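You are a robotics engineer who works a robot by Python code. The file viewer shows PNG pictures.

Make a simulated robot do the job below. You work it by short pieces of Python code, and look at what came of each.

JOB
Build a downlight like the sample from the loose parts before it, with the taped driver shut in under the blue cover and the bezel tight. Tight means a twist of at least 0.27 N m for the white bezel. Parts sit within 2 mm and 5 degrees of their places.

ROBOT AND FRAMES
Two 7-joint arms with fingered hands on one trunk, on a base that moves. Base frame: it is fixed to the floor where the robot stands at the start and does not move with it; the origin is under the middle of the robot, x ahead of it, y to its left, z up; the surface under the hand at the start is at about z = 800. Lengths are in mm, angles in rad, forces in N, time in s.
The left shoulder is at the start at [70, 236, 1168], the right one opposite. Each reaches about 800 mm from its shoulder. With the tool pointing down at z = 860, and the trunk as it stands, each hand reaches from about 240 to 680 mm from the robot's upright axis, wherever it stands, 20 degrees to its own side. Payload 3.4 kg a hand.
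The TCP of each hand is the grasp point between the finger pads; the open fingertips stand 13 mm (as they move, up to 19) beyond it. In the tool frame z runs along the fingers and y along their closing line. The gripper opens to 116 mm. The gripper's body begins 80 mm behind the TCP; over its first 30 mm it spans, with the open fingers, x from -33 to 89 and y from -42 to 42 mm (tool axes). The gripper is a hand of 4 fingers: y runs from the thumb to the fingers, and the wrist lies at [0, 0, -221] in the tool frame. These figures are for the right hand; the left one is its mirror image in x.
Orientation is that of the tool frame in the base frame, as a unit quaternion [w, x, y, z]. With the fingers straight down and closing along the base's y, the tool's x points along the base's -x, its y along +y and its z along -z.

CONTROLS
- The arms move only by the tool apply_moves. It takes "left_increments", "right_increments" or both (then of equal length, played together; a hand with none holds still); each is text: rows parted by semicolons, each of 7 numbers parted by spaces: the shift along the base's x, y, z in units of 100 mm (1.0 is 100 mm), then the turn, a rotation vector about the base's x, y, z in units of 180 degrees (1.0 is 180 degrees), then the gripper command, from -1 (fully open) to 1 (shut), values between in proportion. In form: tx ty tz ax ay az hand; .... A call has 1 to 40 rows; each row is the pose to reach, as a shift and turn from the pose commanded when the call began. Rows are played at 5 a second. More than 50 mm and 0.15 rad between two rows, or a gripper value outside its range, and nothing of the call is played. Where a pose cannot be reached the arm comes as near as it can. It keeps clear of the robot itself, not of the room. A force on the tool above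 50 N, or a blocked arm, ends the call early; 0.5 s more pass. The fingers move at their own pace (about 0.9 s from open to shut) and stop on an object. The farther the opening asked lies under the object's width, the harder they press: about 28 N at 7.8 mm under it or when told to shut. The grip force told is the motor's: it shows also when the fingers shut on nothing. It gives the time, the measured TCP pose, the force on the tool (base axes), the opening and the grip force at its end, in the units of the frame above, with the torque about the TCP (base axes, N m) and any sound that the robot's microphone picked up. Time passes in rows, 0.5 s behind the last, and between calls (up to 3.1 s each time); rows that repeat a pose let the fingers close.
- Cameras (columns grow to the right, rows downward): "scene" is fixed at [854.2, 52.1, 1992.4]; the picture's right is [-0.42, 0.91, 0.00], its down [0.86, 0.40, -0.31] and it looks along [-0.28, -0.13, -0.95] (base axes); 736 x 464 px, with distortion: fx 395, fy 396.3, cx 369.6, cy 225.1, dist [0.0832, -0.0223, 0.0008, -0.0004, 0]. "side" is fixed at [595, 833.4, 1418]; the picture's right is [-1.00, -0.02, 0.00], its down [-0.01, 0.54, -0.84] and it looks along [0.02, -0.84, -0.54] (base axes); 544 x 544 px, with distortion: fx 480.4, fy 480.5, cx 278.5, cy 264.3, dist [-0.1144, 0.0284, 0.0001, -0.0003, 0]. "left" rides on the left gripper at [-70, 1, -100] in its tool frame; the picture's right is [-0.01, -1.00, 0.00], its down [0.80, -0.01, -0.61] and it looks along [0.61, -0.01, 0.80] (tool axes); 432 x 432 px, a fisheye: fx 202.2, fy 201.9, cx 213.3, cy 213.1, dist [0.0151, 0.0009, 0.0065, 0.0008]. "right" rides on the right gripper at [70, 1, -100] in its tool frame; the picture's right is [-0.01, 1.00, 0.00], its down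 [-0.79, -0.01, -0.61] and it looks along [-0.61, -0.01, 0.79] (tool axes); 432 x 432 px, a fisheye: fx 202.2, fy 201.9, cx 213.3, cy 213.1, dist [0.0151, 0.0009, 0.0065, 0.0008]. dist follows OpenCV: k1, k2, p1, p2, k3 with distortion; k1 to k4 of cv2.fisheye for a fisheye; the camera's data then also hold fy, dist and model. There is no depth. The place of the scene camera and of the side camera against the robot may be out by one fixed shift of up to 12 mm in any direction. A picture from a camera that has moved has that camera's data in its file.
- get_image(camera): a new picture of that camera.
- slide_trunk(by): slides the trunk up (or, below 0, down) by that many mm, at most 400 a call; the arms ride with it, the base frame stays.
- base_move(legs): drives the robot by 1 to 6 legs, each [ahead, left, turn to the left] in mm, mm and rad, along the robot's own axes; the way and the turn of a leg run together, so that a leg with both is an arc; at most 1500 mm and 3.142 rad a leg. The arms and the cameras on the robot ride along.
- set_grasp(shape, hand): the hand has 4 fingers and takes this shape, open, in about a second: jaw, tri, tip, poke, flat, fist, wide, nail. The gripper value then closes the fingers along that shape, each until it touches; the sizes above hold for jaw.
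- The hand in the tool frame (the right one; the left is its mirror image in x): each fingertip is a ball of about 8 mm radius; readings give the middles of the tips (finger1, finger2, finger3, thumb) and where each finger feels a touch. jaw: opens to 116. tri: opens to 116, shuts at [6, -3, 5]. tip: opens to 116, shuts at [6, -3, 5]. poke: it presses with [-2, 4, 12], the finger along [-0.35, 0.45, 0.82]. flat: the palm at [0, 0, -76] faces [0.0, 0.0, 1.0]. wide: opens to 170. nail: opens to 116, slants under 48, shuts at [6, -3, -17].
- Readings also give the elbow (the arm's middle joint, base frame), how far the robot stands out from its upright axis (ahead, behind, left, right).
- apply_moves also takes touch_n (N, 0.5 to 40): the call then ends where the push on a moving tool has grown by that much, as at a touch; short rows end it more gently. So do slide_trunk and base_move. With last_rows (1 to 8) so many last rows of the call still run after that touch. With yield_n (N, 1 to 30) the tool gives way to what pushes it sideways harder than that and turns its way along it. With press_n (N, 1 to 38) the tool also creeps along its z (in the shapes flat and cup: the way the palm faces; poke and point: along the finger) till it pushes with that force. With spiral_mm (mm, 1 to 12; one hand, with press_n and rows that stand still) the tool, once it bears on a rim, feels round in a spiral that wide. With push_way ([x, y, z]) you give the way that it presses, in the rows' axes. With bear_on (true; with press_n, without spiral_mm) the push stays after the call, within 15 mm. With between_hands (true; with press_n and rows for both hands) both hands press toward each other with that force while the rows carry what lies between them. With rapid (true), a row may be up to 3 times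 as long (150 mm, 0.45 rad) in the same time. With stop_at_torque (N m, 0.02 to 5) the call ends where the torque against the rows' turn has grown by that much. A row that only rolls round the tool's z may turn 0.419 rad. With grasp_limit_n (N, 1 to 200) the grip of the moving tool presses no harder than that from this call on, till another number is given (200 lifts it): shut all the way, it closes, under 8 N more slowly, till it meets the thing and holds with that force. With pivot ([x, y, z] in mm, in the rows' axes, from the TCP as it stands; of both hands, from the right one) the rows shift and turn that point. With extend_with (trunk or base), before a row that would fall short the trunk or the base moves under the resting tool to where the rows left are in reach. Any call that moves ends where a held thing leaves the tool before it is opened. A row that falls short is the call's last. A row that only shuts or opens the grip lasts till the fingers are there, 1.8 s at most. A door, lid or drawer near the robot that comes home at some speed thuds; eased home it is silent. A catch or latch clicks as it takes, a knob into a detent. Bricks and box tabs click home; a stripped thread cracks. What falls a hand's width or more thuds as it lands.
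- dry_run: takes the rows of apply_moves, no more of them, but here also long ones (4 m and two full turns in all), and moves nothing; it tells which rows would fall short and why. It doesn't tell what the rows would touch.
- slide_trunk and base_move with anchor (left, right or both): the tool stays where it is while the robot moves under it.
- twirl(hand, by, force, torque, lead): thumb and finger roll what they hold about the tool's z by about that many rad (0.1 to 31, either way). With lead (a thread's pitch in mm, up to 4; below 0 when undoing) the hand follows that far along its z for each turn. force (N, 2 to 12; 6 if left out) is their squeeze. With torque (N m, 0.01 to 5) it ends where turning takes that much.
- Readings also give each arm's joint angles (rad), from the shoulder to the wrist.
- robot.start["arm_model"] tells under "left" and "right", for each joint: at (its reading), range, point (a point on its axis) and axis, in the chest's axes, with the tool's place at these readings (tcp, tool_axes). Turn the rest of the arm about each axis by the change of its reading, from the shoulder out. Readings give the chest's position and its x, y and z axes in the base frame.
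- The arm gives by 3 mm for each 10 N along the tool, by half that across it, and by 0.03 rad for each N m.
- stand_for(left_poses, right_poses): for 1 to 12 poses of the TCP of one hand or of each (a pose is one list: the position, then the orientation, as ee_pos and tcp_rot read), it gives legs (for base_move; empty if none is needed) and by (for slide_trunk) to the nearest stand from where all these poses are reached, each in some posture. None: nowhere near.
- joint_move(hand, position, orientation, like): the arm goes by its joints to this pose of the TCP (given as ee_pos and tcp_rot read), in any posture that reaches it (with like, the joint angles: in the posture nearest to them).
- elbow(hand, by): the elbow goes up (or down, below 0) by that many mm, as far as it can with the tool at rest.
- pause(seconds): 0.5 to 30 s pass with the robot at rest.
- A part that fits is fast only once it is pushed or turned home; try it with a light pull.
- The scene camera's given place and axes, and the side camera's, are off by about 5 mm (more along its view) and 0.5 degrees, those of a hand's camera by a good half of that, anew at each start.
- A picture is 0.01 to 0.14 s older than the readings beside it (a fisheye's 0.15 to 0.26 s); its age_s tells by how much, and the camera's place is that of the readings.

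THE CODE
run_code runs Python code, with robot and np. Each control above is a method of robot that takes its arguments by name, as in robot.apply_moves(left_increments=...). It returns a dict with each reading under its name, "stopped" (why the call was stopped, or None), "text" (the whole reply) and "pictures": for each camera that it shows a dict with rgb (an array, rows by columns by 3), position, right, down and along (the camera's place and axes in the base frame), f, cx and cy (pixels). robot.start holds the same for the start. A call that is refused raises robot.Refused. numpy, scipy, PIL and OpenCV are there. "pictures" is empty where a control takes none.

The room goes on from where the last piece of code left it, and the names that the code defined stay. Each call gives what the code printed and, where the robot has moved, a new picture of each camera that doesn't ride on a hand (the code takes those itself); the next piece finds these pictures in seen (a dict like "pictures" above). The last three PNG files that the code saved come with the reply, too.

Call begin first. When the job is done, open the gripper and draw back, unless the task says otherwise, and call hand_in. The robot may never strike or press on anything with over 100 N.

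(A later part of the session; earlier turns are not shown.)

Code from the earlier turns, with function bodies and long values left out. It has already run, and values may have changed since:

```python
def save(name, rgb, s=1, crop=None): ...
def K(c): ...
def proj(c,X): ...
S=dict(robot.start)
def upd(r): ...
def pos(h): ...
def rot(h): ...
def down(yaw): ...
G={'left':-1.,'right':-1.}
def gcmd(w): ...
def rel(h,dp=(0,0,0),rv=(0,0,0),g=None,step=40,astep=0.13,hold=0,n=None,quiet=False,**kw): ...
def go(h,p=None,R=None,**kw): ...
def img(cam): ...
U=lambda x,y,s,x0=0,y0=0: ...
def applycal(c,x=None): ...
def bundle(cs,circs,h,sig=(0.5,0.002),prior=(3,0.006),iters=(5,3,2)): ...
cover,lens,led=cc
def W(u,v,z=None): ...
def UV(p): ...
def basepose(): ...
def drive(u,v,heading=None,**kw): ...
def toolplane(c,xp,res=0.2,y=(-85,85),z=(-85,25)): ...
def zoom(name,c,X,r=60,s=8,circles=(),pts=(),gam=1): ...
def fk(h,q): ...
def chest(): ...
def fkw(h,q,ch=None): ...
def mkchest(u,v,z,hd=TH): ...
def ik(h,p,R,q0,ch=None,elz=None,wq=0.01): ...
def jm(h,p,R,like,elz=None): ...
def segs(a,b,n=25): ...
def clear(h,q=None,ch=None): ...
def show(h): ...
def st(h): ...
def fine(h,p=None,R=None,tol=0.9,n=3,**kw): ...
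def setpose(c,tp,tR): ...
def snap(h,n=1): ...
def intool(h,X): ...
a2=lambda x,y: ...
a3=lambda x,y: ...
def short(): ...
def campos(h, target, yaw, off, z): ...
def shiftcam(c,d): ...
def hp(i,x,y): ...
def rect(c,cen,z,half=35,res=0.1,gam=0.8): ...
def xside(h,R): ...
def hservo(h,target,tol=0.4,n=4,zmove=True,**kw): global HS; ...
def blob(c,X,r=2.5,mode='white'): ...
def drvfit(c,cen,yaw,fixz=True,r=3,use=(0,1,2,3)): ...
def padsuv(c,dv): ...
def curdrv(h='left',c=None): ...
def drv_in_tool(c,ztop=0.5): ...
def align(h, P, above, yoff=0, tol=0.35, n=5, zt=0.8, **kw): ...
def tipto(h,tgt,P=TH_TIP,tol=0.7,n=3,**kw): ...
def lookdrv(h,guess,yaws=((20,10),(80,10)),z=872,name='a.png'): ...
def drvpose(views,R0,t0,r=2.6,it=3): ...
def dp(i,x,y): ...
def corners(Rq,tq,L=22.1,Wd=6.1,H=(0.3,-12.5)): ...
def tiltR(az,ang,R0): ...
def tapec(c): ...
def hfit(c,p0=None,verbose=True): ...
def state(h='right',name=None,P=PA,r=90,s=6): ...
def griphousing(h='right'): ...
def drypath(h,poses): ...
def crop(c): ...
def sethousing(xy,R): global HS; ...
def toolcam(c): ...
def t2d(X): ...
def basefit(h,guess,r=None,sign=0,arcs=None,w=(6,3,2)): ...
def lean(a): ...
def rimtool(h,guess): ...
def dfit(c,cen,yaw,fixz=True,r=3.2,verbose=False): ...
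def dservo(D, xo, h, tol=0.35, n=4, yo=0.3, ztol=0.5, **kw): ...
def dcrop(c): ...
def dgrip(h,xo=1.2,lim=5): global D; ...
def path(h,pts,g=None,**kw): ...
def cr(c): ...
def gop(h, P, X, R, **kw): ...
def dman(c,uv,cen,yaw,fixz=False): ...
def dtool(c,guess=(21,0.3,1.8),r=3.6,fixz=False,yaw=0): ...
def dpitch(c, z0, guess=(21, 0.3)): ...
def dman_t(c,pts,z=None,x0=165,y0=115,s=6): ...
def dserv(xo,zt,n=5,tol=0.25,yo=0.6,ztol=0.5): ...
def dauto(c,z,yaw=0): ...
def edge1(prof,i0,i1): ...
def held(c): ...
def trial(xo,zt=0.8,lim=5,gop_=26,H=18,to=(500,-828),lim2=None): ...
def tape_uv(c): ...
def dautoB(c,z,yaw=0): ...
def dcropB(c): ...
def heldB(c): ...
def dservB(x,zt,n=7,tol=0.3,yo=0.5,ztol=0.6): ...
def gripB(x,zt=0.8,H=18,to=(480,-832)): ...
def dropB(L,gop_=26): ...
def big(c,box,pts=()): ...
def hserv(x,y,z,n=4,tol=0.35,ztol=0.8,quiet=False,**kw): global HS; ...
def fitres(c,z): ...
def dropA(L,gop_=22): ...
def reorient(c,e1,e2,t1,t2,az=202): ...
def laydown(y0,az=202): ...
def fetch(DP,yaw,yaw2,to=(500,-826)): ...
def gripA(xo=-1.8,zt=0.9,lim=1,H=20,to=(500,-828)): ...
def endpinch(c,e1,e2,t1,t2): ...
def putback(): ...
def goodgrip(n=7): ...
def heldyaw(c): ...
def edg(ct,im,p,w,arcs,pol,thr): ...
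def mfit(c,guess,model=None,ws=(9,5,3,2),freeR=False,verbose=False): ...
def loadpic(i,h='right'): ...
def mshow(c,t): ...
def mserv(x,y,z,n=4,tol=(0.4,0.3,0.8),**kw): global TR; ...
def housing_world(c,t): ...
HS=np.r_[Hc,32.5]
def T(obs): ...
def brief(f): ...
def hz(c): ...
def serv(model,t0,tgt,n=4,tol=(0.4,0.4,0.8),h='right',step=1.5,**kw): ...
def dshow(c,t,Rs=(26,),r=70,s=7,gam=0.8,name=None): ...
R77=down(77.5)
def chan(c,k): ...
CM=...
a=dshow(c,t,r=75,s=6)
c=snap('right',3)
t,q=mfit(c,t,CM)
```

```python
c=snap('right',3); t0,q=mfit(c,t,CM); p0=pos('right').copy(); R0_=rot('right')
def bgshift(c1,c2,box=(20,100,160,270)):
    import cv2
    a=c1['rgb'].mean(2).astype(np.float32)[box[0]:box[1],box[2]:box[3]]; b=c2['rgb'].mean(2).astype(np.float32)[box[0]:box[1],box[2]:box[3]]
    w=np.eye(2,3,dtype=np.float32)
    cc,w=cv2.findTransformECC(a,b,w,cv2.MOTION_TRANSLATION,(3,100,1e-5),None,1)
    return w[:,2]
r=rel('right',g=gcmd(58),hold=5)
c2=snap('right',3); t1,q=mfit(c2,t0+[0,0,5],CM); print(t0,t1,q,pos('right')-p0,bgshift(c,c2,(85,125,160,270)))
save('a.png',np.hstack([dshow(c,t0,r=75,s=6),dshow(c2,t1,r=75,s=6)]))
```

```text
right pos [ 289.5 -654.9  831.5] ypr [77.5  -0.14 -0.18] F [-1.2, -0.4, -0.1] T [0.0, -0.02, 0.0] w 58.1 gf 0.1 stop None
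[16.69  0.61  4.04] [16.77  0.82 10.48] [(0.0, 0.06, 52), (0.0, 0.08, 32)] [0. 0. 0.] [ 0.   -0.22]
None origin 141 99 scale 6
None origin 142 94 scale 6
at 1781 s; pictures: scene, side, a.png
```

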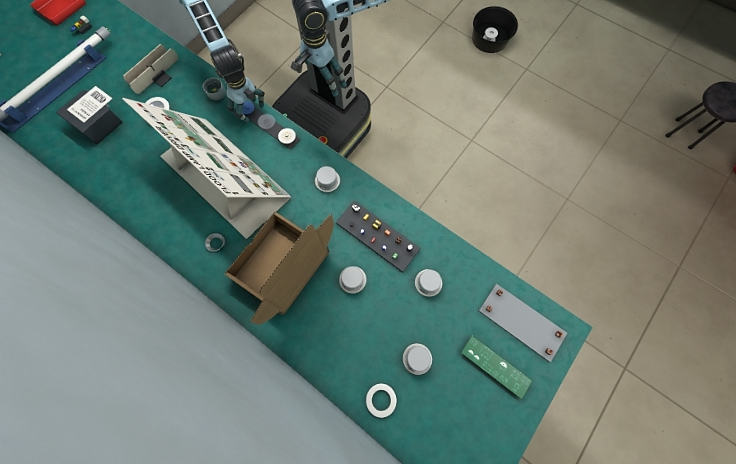

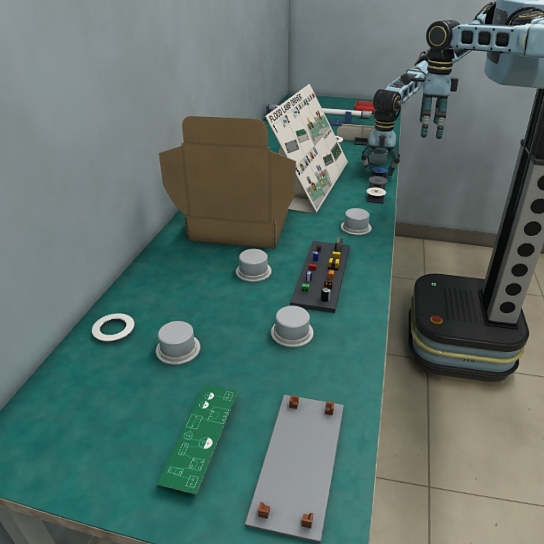

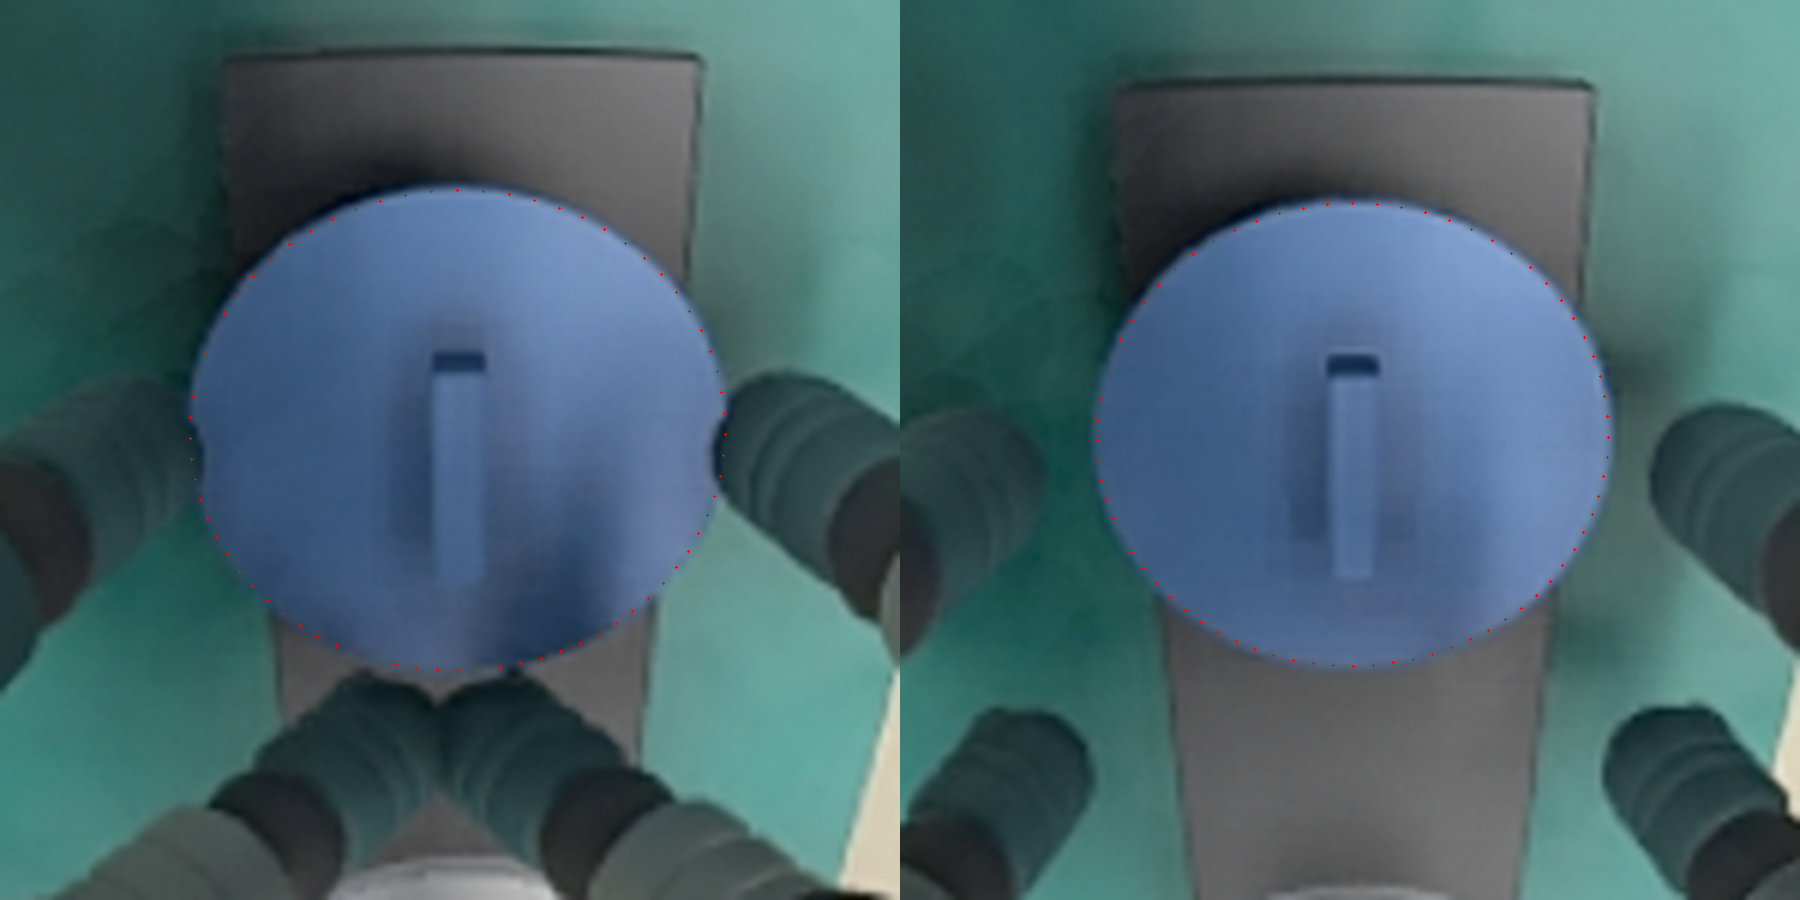

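```python
rel('right',g=gcmd(62),hold=1,quiet=True)
c,t=serv(CM,t1,(17.4,0.6,4.2),n=5,tol=(0.5,0.5,0.6),touch_n=2)
r=rel('right',g=1,hold=9,grasp_limit_n=3)
r=rel('right',dp=(0,0,6),step=1.5,hold=1)
c=snap('right',2); t,q=mfit(c,t,CM); print(t,q,S['right_touch'])
assert abs(t[2]-4.2)<1.5
rel('right',dp=(0,0,36),step=8)
HS[:3]=[266.5,-805,839.8]
go('right',np.r_[(HS[:3]-R77.apply([17,0.6,0]))[:2],866],R77,step=15,hold=2)
c=snap('right',3); tc,q=mfit(c,t,CM); print(tc,q)
th,q=mfit(c,intool('right',HS[:3])); print(th,q)
save('a.png',mshow(c,th))
```

```text
in tool [16.78  0.81 10.41] z 831.5 [(0.0, 0.06, 52), (0.0, 0.08, 32)]
  in tool [17.59  0.71  4.76] z 825.2 [(-0.0, 0.06, 52), (0.01, 0.09, 32)]
right pos [ 287.1 -652.3  825.3] ypr [77.5  -0.14 -0.18] F [0.1, 1.3, -0.5] T [0.01, -0.01, 0.0] w 31.8 gf 2.8 stop None
right pos [ 288.9 -652.5  832.8] ypr [77.5  -0.32 -0.04] F [-0.6, -0.1, 0.1] T [-0.03, 0.01, -0.02] w 32.0 gf 2.5 stop None
[18.66  1.09  4.62] [(-0.0, 0.05, 52), (0.0, 0.08, 32)] [[20.0, 26.7, 5.1], None, None, [19.8, -25.9, 5.2]]
right pos [ 288.9 -653.6  867.9] ypr [77.5  -0.32 -0.04] F [-0.1, -0.2, 0.8] T [0.0, -0.03, 0.03] w 32.0 gf 3.5 stop None
right pos [ 271.1 -787.3  867.7] ypr [77.5   0.02 -0.16] F [0.0, 0.4, 0.4] T [0.0, 0.01, -0.03] w 32.0 gf 2.8 stop None
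[18.77  1.09  4.95] [(0.0, 0.05, 52), (-0.01, 0.08, 32)]
[20.14  0.84 28.48] [(0.06, 0.13, 49), (0.05, 0.11, 24), (-0.25, 0.25, 17)]
None origin 136 73 scale 6
at 1791 s; pictures: scene, side, a.png
```

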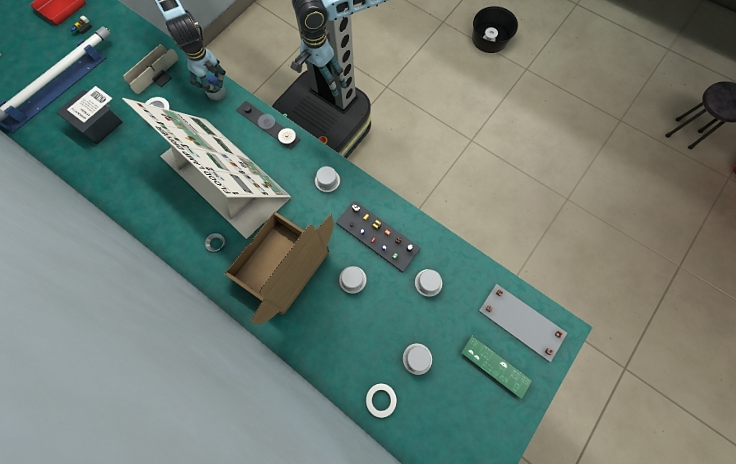

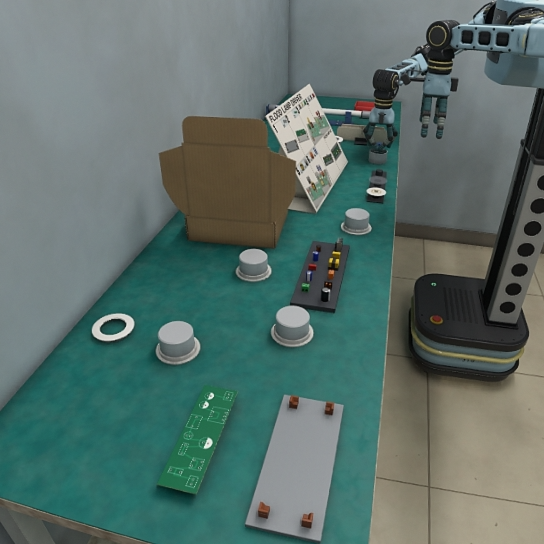

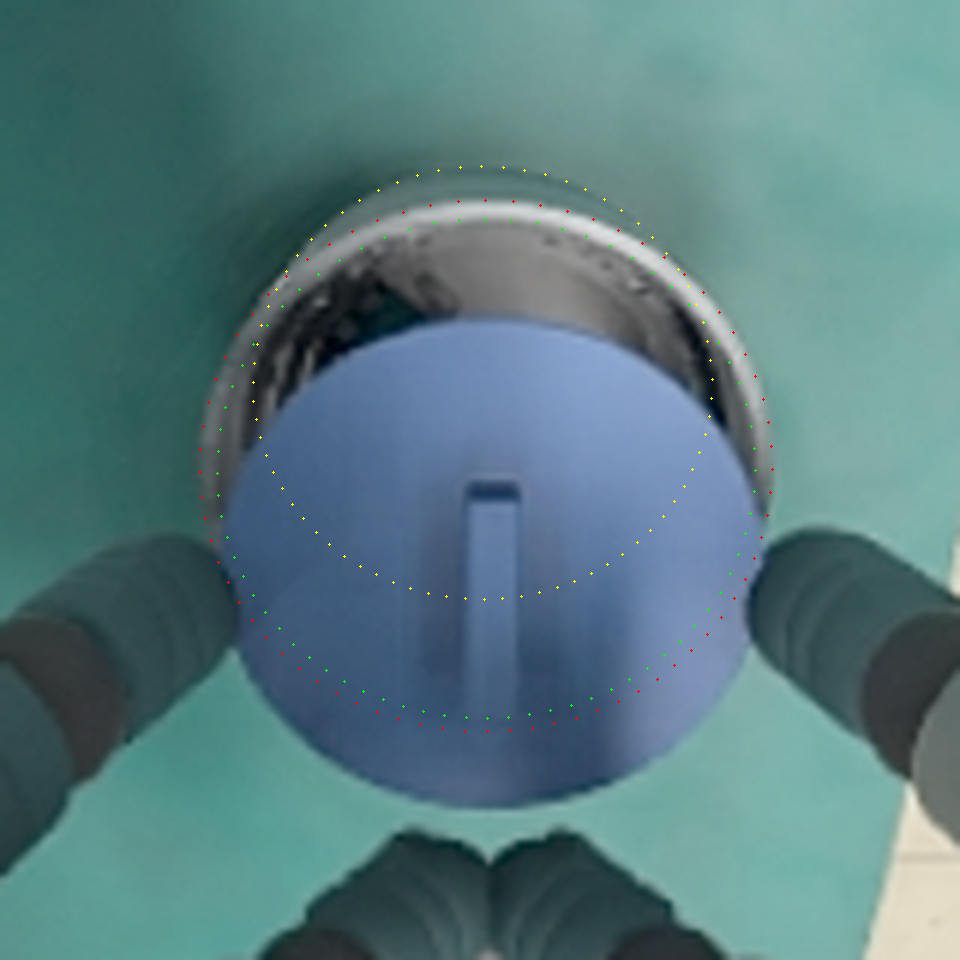

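```python
HM2=[{'dz':0,'R':30.6,'arcs':[(118,242)],'ch':'L','pol':1,'thr':6},{'dz':0,'R':32.68,'arcs':[(103,135),(225,257)],'ch':'C','pol':1,'thr':4},{'dz':0,'R':32.55,'arcs':[(140,220)],'ch':'L','pol':-1,'thr':6}]
CM2=[{'dz':0,'R':26.37,'arcs':[(115,245)],'ch':'B','pol':-1,'thr':4},{'dz':0,'R':26.37,'arcs':[(-45,45)],'ch':'B','pol':-1,'thr':4}]
c,th=serv(HM2,th,(18.7,1.1,16.5),n=4,tol=(0.35,0.3,1.0),touch_n=2)
c=snap('right',4); th,q=mfit(c,th,HM2); tc,q2=mfit(c,tc,CM2); print(th,q,tc,q2,'rim z',pos('right')[2]-th[2]); print(mfit(c,th))
save('a.png',mshow(c,th))
```

```text
in tool [20.18  0.85 27.82] z 867.7 [(0.0, 0.13, 47), (0.06, 0.07, 24), (-0.06, 0.07, 31)]
  in tool [16.39 -0.5  16.29] z 855.8 [(0.0, 0.12, 49), (0.03, 0.11, 24), (-0.06, 0.06, 30)]
  in tool [18.91  0.85 15.4 ] z 855.0 [(0.06, 0.11, 47), (0.06, 0.07, 24), (-0.06, 0.06, 31)]
  in tool [18.82  1.67 16.32] z 855.9 [(0.05, 0.09, 48), (0.02, 0.05, 24), (-0.06, 0.06, 30)]
  in tool [18.43  1.28 16.1 ] z 855.6 [(0.03, 0.12, 48), (0.06, 0.13, 24), (-0.05, 0.05, 30)]
[18.4   1.3  16.33] [(0.0, 0.12, 48), (0.04, 0.18, 24), (-0.06, 0.06, 30)] [18.83  1.09  4.89] [(-0.0, 0.06, 52), (0.0, 0.08, 36)] rim z 839.2708624803367
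(array([18.2 ,  1.5 , 17.79]), [(-0.01, 0.13, 52), (-0.06, 0.26, 39), (0.08, 0.16, 11)])
None origin 137 83 scale 6
at 1795 s; pictures: scene, side, a.png
```

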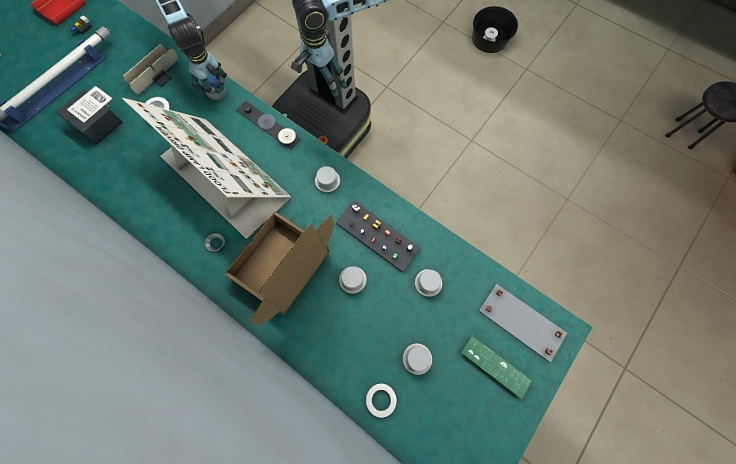

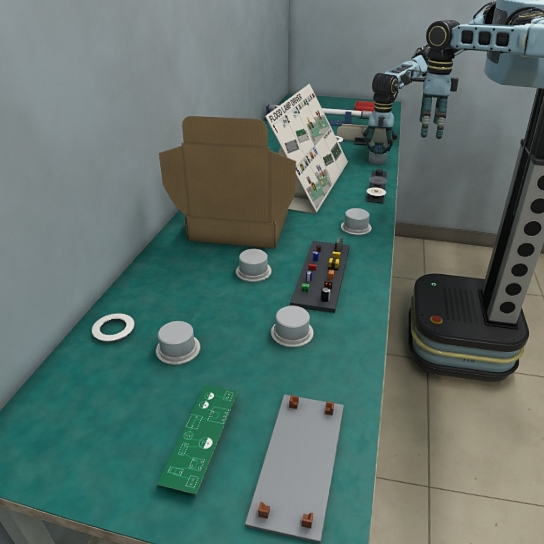

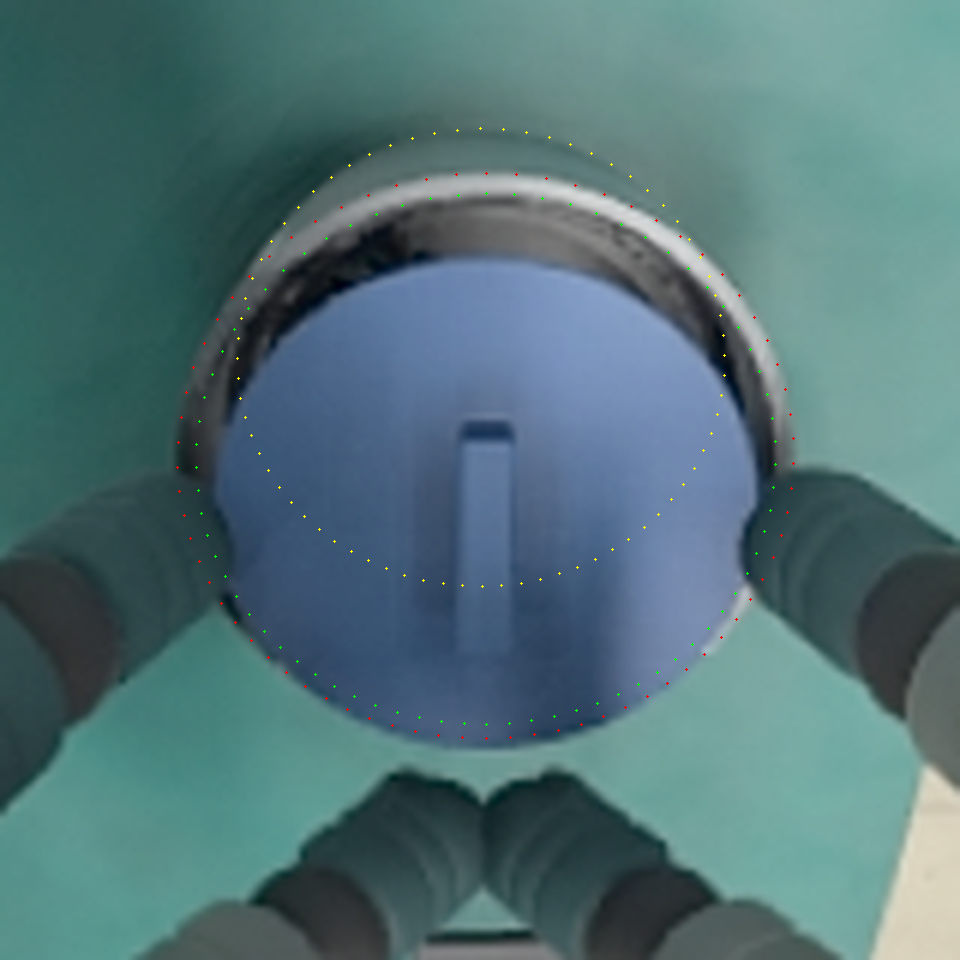

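```python
c,th=serv(HM2,th,(18.75,1.25,15.3),n=6,tol=(0.3,0.25,1.1),touch_n=2)
c=snap('right',3); th,q=mfit(c,th,HM2); tc,q2=mfit(c,tc,CM2); print(th,tc)
if abs(th[0]-tc[0])<0.45 and abs(th[1]-tc[1]-0.15)<0.4:
    r=rel('right',g=gcmd(58),hold=5); print(r['text'][-300:] if 'sound' in r['text'] else '')
    c2=snap('right',3); th2,q=mfit(c2,th); print(th2,q)
    save('a.png',np.hstack([mshow(c,th),mshow(c2,th2)]))
```

```text
in tool [18.47  1.25 15.83] z 855.6 [(0.06, 0.12, 49), (0.05, 0.1, 24), (-0.06, 0.06, 30)]
[18.47  1.25 15.76] [18.83  1.09  4.87]
right pos [ 272.8 -787.9  855.6] ypr [77.5   0.11 -0.23] F [0.2, 0.1, -0.4] T [0.0, -0.01, 0.02] w 58.4 gf 0.2 stop None

[18.42  1.04 15.35] [(0.04, 0.2, 49), (0.02, 0.1, 40), (-0.03, 0.03, 11)]
None origin 137 83 scale 6
None origin 137 83 scale 6
at 1797 s; pictures: scene, side, a.png
```

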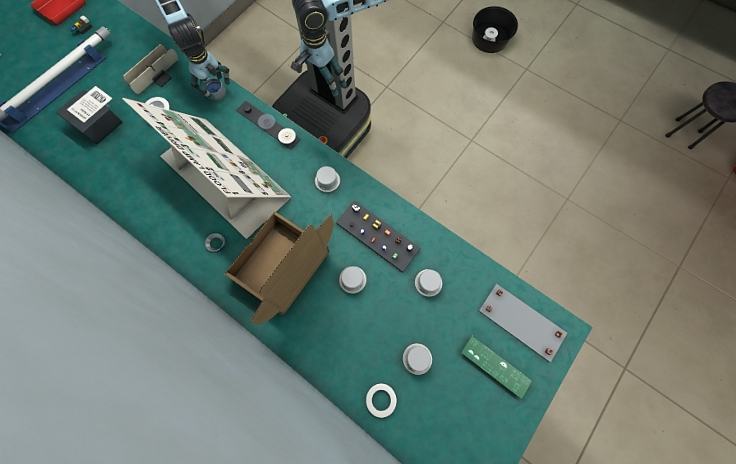

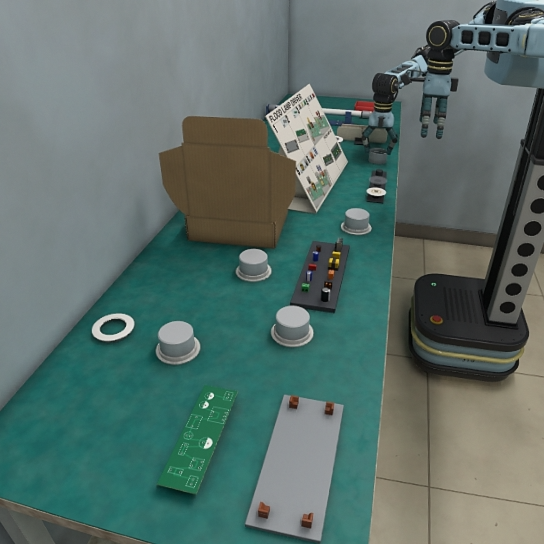

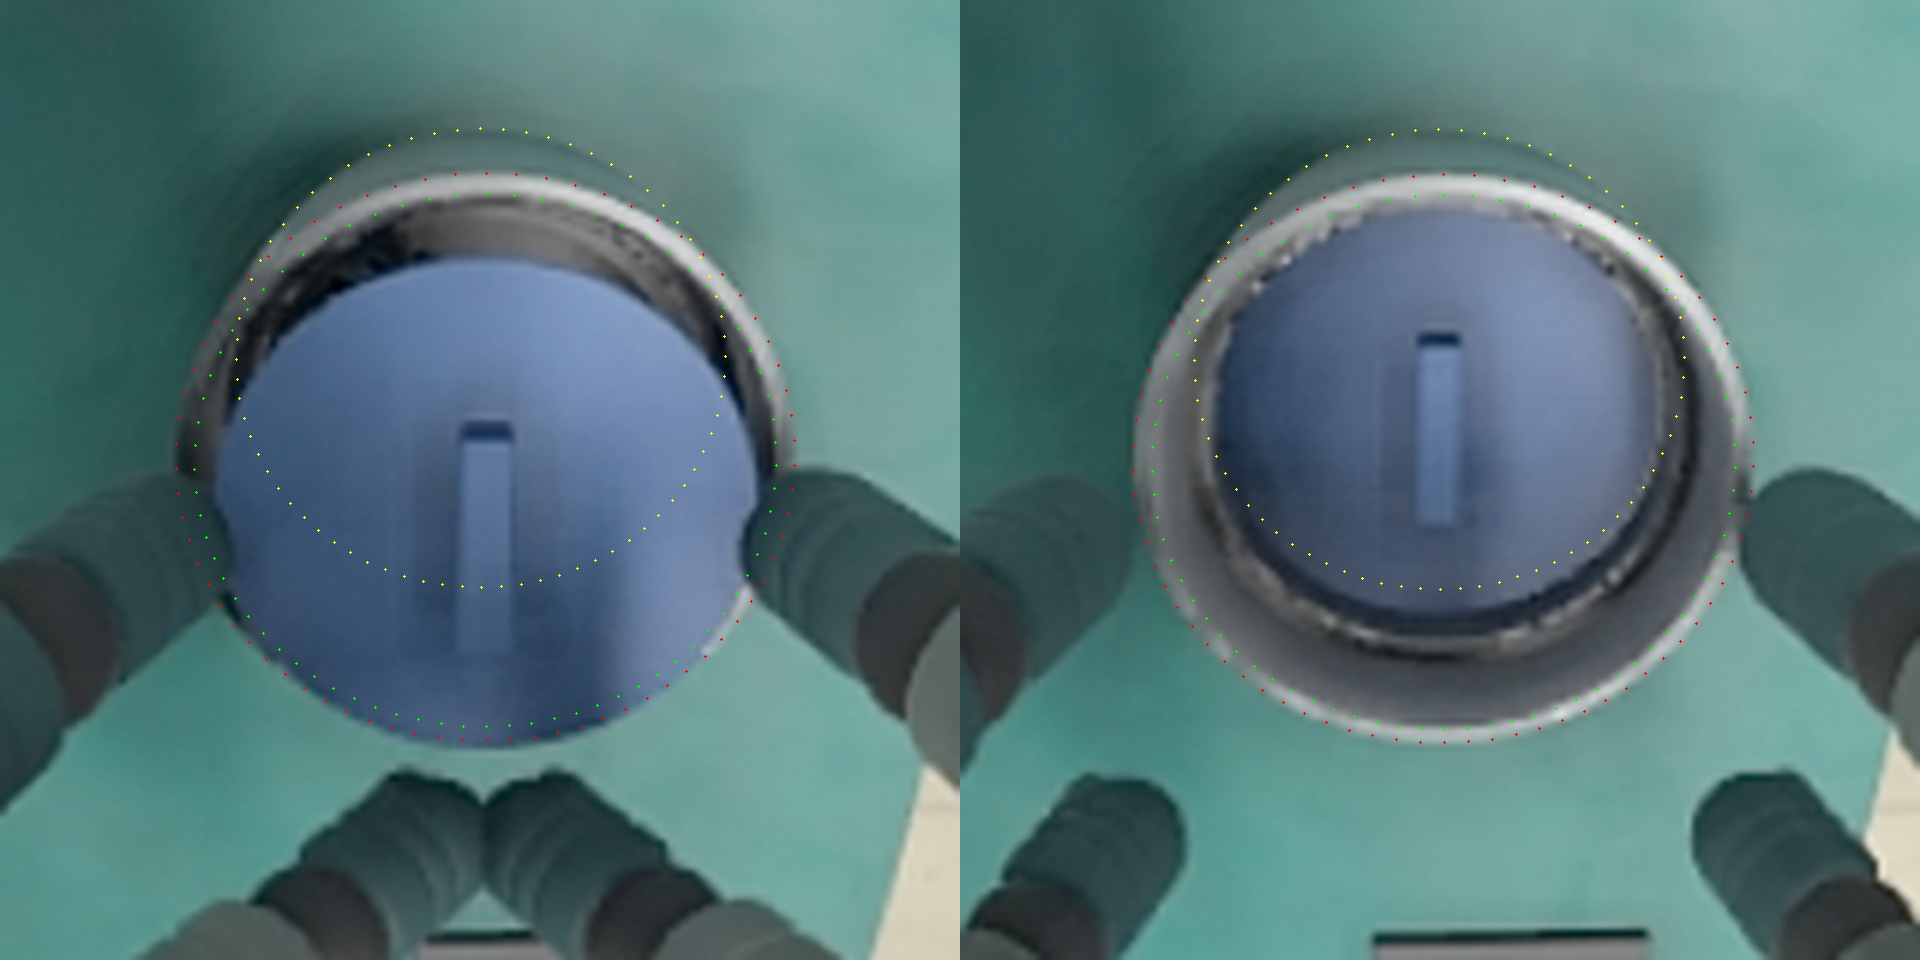

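```python
rel('right',dp=(0,0,16),g=gcmd(90),step=8)
V3=lookdrv('right',None,yaws=((77,15),(-3,15),(100,15),(167,15),(257,15)),z=868,name='b.png')
V3=[V3[i] for i in (0,1,3,4)]
ims=[zoom(None,c,np.array([0,0,-12.]),r=50,s=8,gam=0.7,circles=[np.array([0,0,-19.5,26.2])]) for c in V3]
save('a.png',np.vstack([np.hstack(ims[:2]),np.hstack(ims[2:])]))
```

```text
right pos [ 271.2 -788.9  871.3] ypr [77.5   0.11 -0.23] F [0.6, -0.2, 0.0] T [-0.02, -0.01, -0.01] w 89.7 gf 0.0 stop None
rim [ 267.85 -805.17  838.97]
rim [ 268.62 -806.98  838.66]
rim [ 265.91 -804.99  839.61]
rim [ 265.76 -807.1   840.78]
rim [ 266.79 -807.79  840.53]
None origin 155 91 scale 6
None origin 152 96 scale 6
None origin 153 91 scale 6
None origin 157 94 scale 6
None origin 156 97 scale 6
None origin 165 103 scale 8
None origin 162 107 scale 8
None origin 167 106 scale 8
None origin 166 108 scale 8
at 1811 s; pictures: scene, side, a.png
```

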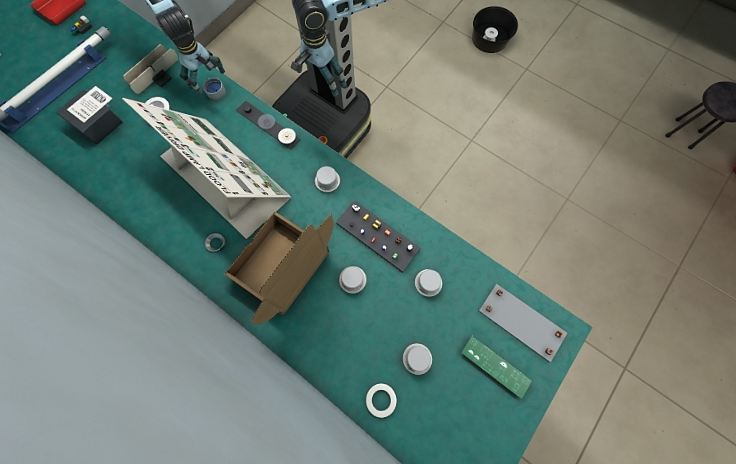

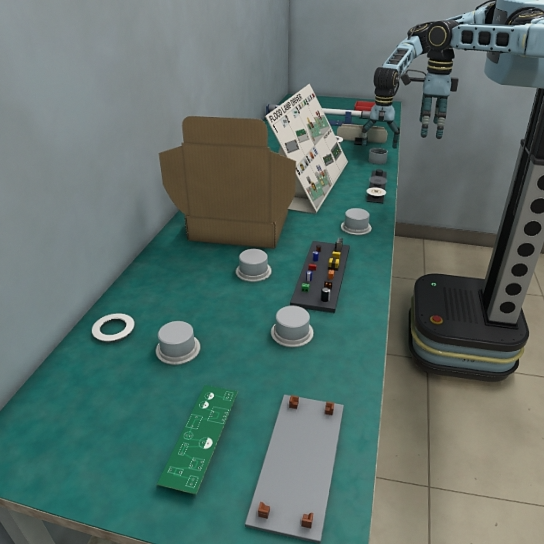

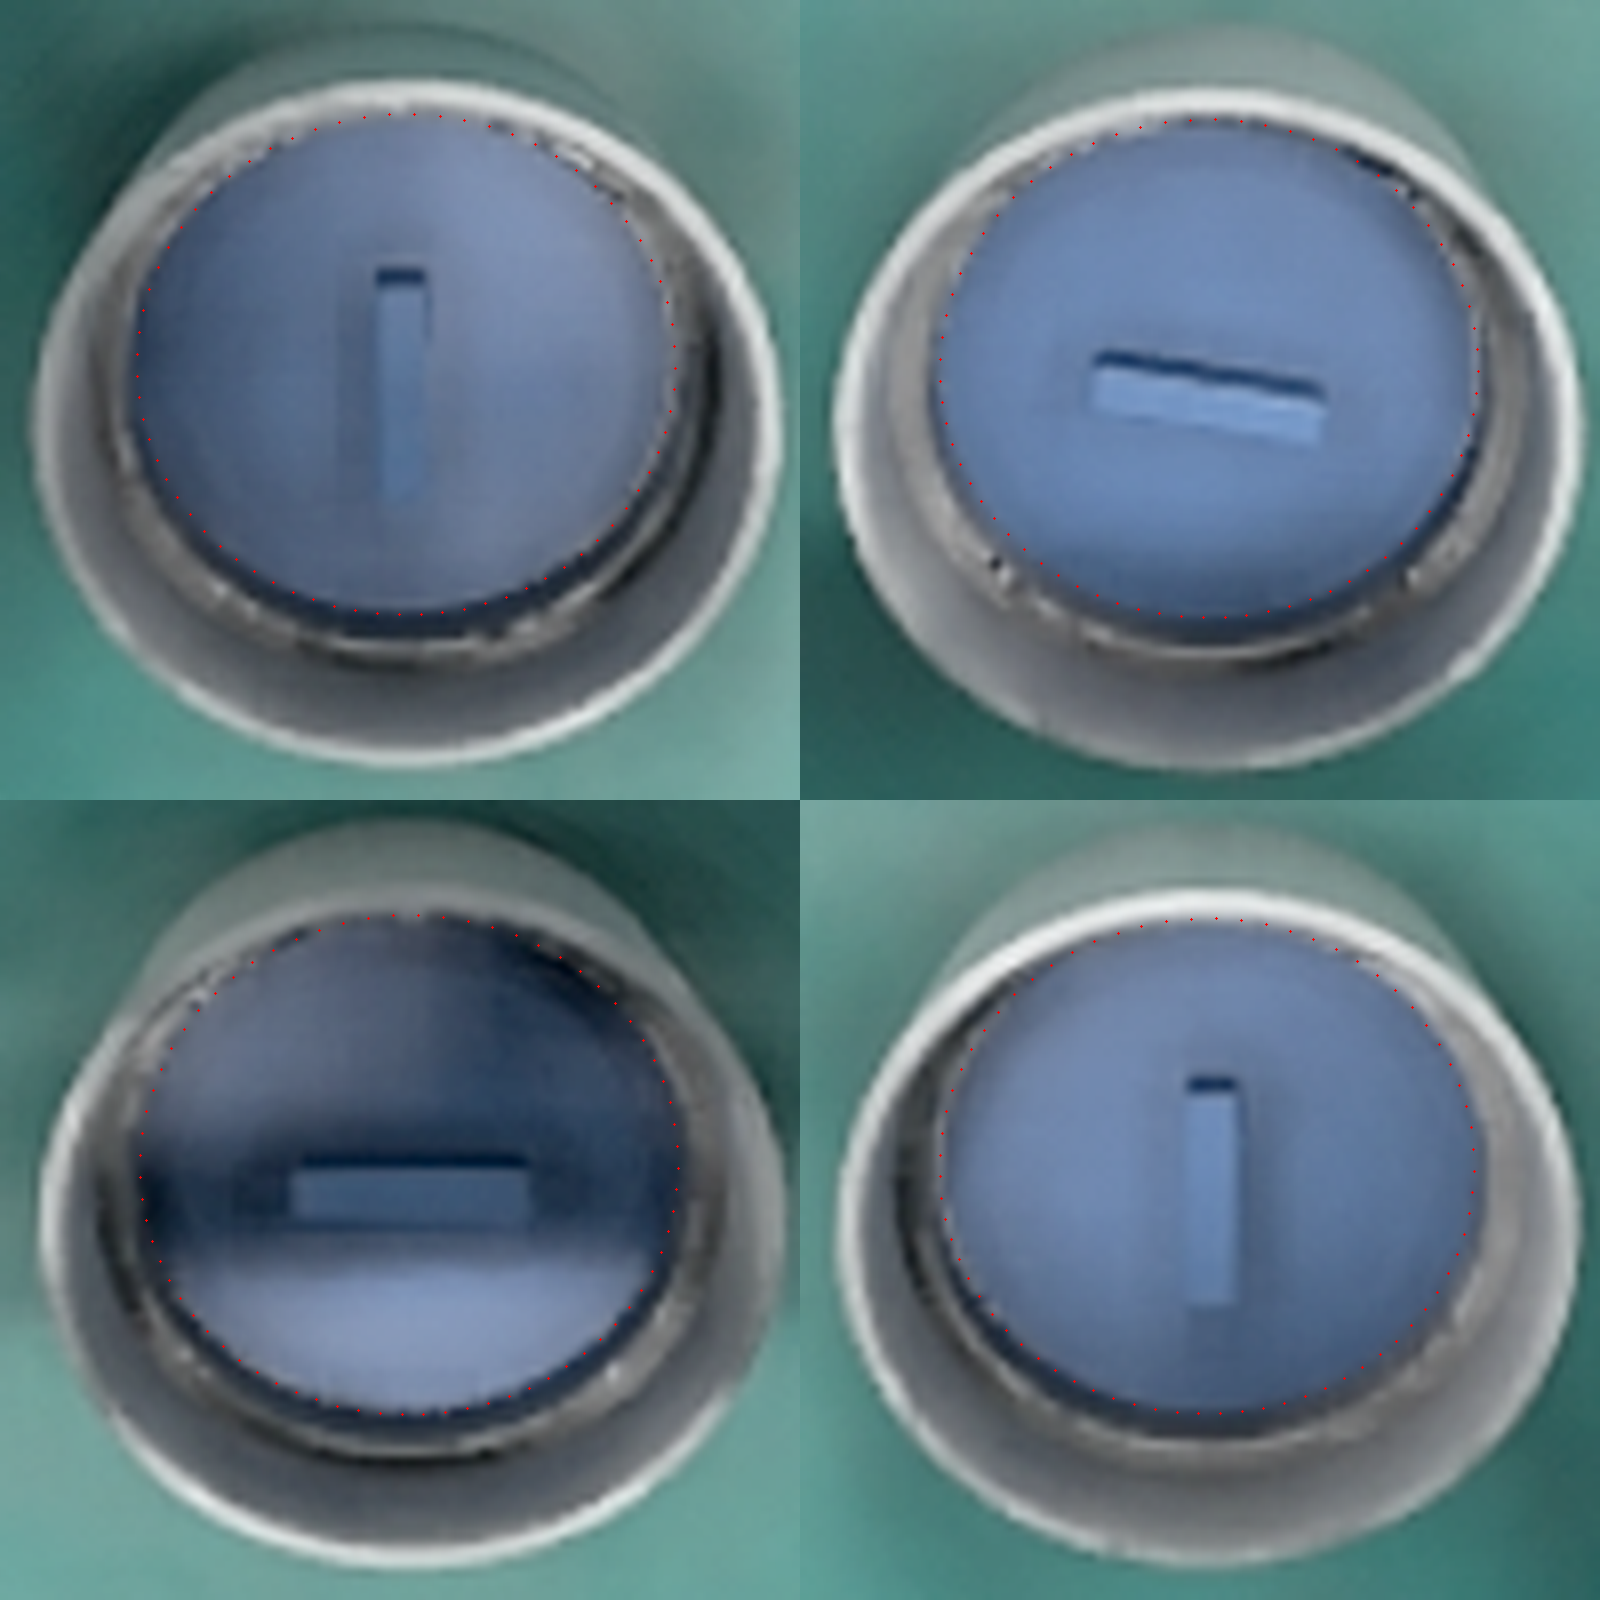

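```python
Rr=down(257.5)
HS[:3]=[267,-806.5,839.8]
go('right',np.r_[(HS[:3]-Rr.apply([19,0.6,0]))[:2],866],Rr,g=1,step=15,hold=4,grasp_limit_n=5)
c=snap('right',2); TR=mfit(c,intool('right',HS[:3]))[0]; print(TR)
c,t=mserv(19.3,0.6,14,n=2,tol=(0.6,0.6,1.5),touch_n=2)
c,t=mserv(19.0,0.6,2,n=3,tol=(0.5,0.6,1.0),touch_n=2)
r=rel('right',dp=(0,0,-9),step=0.8,touch_n=2); print(S['right_touch'])
c=snap('right',2); t=mfit(c,TR-[0,0,4])[0]; print(t)
r=rel('right',hold=6,press_n=8); print(S['right_touch']); print(r['text'])
c=snap('right',2); t=mfit(c,t)[0]; print(t); save('a.png',mshow(c,t))
rel('right',dp=(0,0,35),step=5)
```

```text
right pos [ 260.9 -824.5  865. ] ypr [-102.43   -0.3    -0.2 ] F [-0.2, -0.1, -0.5] T [-0.03, 0.0, 0.01] w 50.9 gf 0.1 stop None
[16.82  1.69 24.29]
  rim in tool [16.78  1.69 24.35] z 865.0 [(-0.06, 0.07, 52), (0.01, 0.08, 39), (0.0, 0.08, 32)]
  rim in tool [20.24 -0.36 14.32] z 854.2 [(-0.0, 0.06, 52), (0.13, 0.19, 35), (-0.08, 0.08, 32)]
  rim in tool [20.14  0.51 14.59] z 853.7 [(-0.03, 0.06, 52), (0.13, 0.21, 34), (-0.07, 0.11, 32)]
  rim in tool [20.14  0.52 14.5 ] z 853.7 [(-0.0, 0.06, 52), (0.12, 0.18, 34), (-0.07, 0.08, 32)]
  rim in tool [18.41  1.97  0.76] z 840.9 [(-0.0, 0.05, 52), (0.06, 0.11, 39), (-0.0, 0.14, 32)]
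  rim in tool [19.35 -0.72  2.21] z 841.8 [(-0.0, 0.05, 52), (0.06, 0.11, 37), (-0.03, 0.07, 32)]
  rim in tool [19.15  0.45  2.01] z 841.8 [(-0.0, 0.05, 52), (0.04, 0.15, 38), (-0.04, 0.07, 32)]
right pos [ 260.5 -825.6  837.7] ypr [-102.18   -0.31   -0.2 ] F [-0.5, -0.3, 1.5] T [0.01, 0.05, -0.02] w 0.0 gf 5.5 stop stopped in row 10 (right hand): the force on the tool changed by as much as was asked; the commanded pose now lies on the row's line, as far along as the tool got
[[19.4, 26.6, 5.2], None, None, [20.3, -25.8, 4.5]]
[18.82  1.57 -2.28]
right pos [ 260.3 -825.   836.9] ypr [-102.34   -0.41    0.04] F [-0.9, -1.0, 9.3] T [0.17, -0.02, 0.04] w 0.0 gf 4.9 stop None
[[18.6, 3.1, 8.1], None, None, [19.7, 0.0, 7.8]]
clock: 1824.7
left_ee_pos: [221.7, -385.5, 1059.7]
left_tcp_rot: [0.0, 0.104, 0.995, -0.002]
left_wrist_force: [-0.1, -0.2, 1.8]
left_mean force: [0.03, 0.06, -0.13]
left_wrist_torque: [-0.03, -0.01, 0.01]
left_gripper_width: 115.2
left_grasp_force: 0.0
left_shape: jaw
left_fingertips: [[-18.7, 66.7, 4.3], [19.6, 65.6, 5.1], [18.3, -66.2, 5.3], [-18.7, -66.4, 4.5]]
left_joint angles: [1.306, 1.822, -1.34, 2.386, -1.543, 1.503, -1.007]
left_elbow: [-15.7, -194.1, 1300.0]
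right_ee_pos: [260.3, -825.0, 836.9]
right_tcp_rot: [0.002, 0.779, 0.627, 0.003]
right_wrist_force: [-0.9, -1.0, 9.3]
right_mean force: [-0.59, -0.31, 6.16]
right_wrist_torque: [0.17, -0.02, 0.04]
right_gripper_width: 0.0
right_grasp_force: 4.9
right_shape: jaw
right_fingertips: [[18.6, 5.8, 3.3], [-19.3, 5.5, 3.8], [-18.7, -6.3, 4.0], [19.0, -3.1, 4.1]]
right_touch: [[18.6, 3.1, 8.1], -, -, [19.7, 0.0, 7.8]]
right_joint angles: [1.175, 0.379, -1.782, 1.504, -1.944, 1.201, -1.894]
right_elbow: [92.5, -1053.7, 1176.5]
right joints allow a turn about the tool's z of: [5.411, -1.047]
trunk travel left (down, up): [-790.0, 150.0]
robot x, y, heading: [-152.2, -686.3, -0.2]
stands out: [481.0, 263.0, 575.0, 379.0]
chest position: [-149.6, -684.0, 1283.1]
chest axes: [[0.9795, -0.2015, -0.001], [0.2015, 0.9795, -0.0011], [0.0012, 0.0008, 1.0]]
[18.85  1.37 -3.62]
None origin 138 96 scale 6
right pos [ 262.8 -826.2  868.7] ypr [-102.34   -0.39   -0.12] F [0.2, -1.0, -0.8] T [-0.03, 0.02, 0.01] w 0.0 gf 4.7 stop None
at 1827 s; pictures: scene, side, a.png
```

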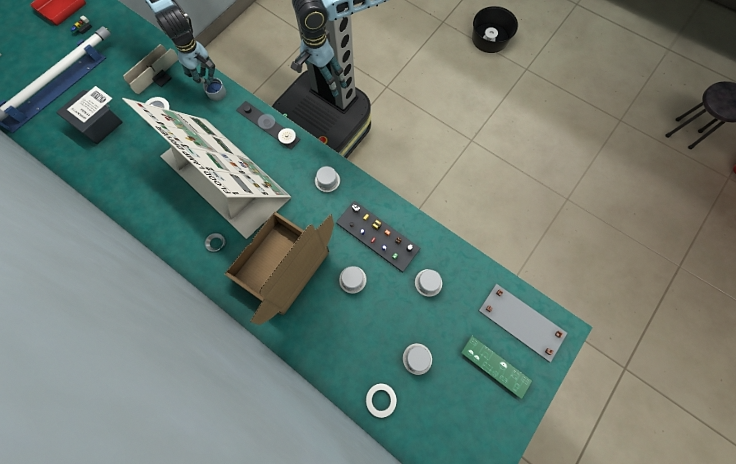

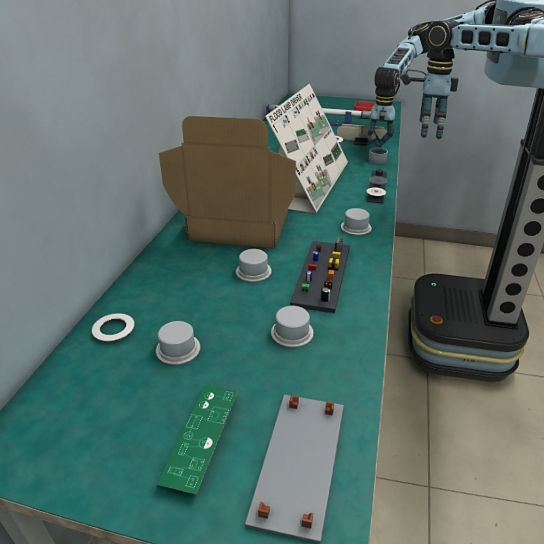

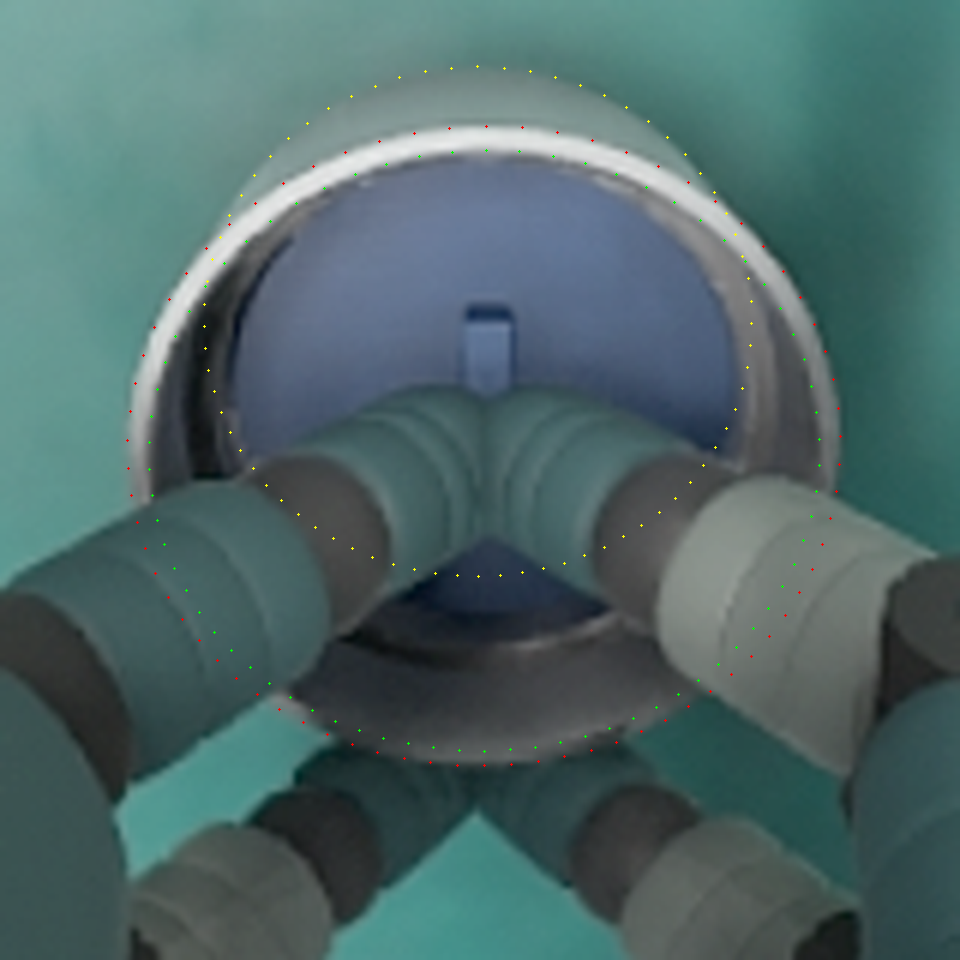

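```python
V2=V3; OR=[(165,103),(162,107),(167,106),(166,108)]
P={'SW':{0:(426,286),1:(294,368),2:(528,420),3:(385,506)},
   'SE':{0:(378,286),1:(290,413),2:(530,370),3:(433,506)},
   'NW':{1:(527,400),2:(294,420),3:(388,294)},
   'NE':{1:(521,447),2:(293,370),3:(438,294)}}
for k,o in P.items():
    r=T(o); print(k,r[0].round(2),np.round(r[1],1).tolist())
# radial profile on the far wall: intensity along vertical line through centre in each view -> depth if on given radius
for i,c in enumerate(V3):
    a=c['rgb'].astype(float); u0=proj(c,np.array([0,0,-15.]))[0]
    col=a[:,int(round(u0))-2:int(round(u0))+3].mean(1)
    print(i,[ (v,int(col[v].mean()),int(col[v,2]-col[v,0])) for v in range(OR[i][1]+73,OR[i][1]+98)])
    d=np.array(c['position'][:2]); d=-d/np.linalg.norm(d)
    for R_,z_ in((26.2,-19.5),(26.2,-18),(27,-13.5),(30.5,-13.5),(30.5,0),(32.5,0)): print('   ',R_,z_,proj(c,np.r_[d*R_,z_]).round(1),end='')
    print()
```

```text
SW [ -4.44 -10.32 -13.72] [[0.2, 0.1], [0.0, -0.1], [-0.0, -0.1], [0.2, 0.1]]
SE [  0.11 -11.36 -14.04] [[-0.2, 0.0], [-0.2, -0.2], [-0.1, 0.3], [0.2, -0.1]]
NW [  0.55  11.05 -14.02] [[-0.1, 0.3], [0.2, -0.0], [-0.3, -0.3]]
NE [  5.26  10.05 -14.07] [[-0.5, 0.1], [-0.0, 0.3], [0.0, -0.4]]
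Traceback (most recent call last):
  File "code193", line 11, in <module>
    col=a[:,int(round(u0))-2:int(round(u0))+3].mean(1)
                ~~~~~^^^^
TypeError: type numpy.ndarray doesn't define __round__ method
at 1827 s; pictures: none, as the robot has not moved
```

```python
rel('right',dp=(0,0,20),g=gcmd(74))
go('right',W(440,-600,895),down(167),step=25,astep=0.14)
LV=[]
for yw,off in ((167,5),(77,5)):
    go('right',campos('right',led,yw,off,858),down(yw),g=gcmd(80),step=25,astep=0.14,hold=3)
    LV.append(snap('right',4))
ims=[zoom(None,c,np.array(led[:3]),r=55,s=8,gam=1.3) for c in LV]
save('a.png',np.hstack(ims)); st('right')
```

```text
right pos [ 262.6 -823.4  888. ] ypr [-102.34   -0.14   -0.18] F [0.3, -0.3, -0.3] T [-0.03, -0.01, -0.03] w 68.1 gf 0.1 stop None
right pos [ 303.7 -682.2  894.9] ypr [167.14   0.23   0.03] F [-0.2, -0.4, 0.1] T [-0.03, 0.02, 0.01] w 74.1 gf 0.1 stop None
right pos [ 307.8 -628.1  885.6] ypr [167.26   0.34   0.04] F [-0.6, -0.5, -0.7] T [0.03, 0.0, 0.02] w 79.5 gf 0.0 stop None right hand out of reach, approached as far as the arm can: row 3 (row 3: the arm would meet the robot's body; short by 16.0 mm and 0.0 rad)
right pos [ 307.4 -627.4  886.2] ypr [166.79   0.34   0.04] F [-0.8, 0.9, -0.5] T [-0.01, 0.0, 0.02] w 79.5 gf 0.0 stop None right hand out of reach, approached as far as the arm can: row 1 (row 1: the arm would meet the robot's body; short by 11.0 mm and 0.122 rad)
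None origin 33 127 scale 8
None origin 34 127 scale 8
   elbow [ 289.66 -813.04] 1178.0 {'lid': 513, 'sheet': 188} [1.134, -0.361, -1.592, 0.75, -1.95, 1.37, -0.387] chest z 1282.8
at 1832 s; pictures: scene, side, a.png
```

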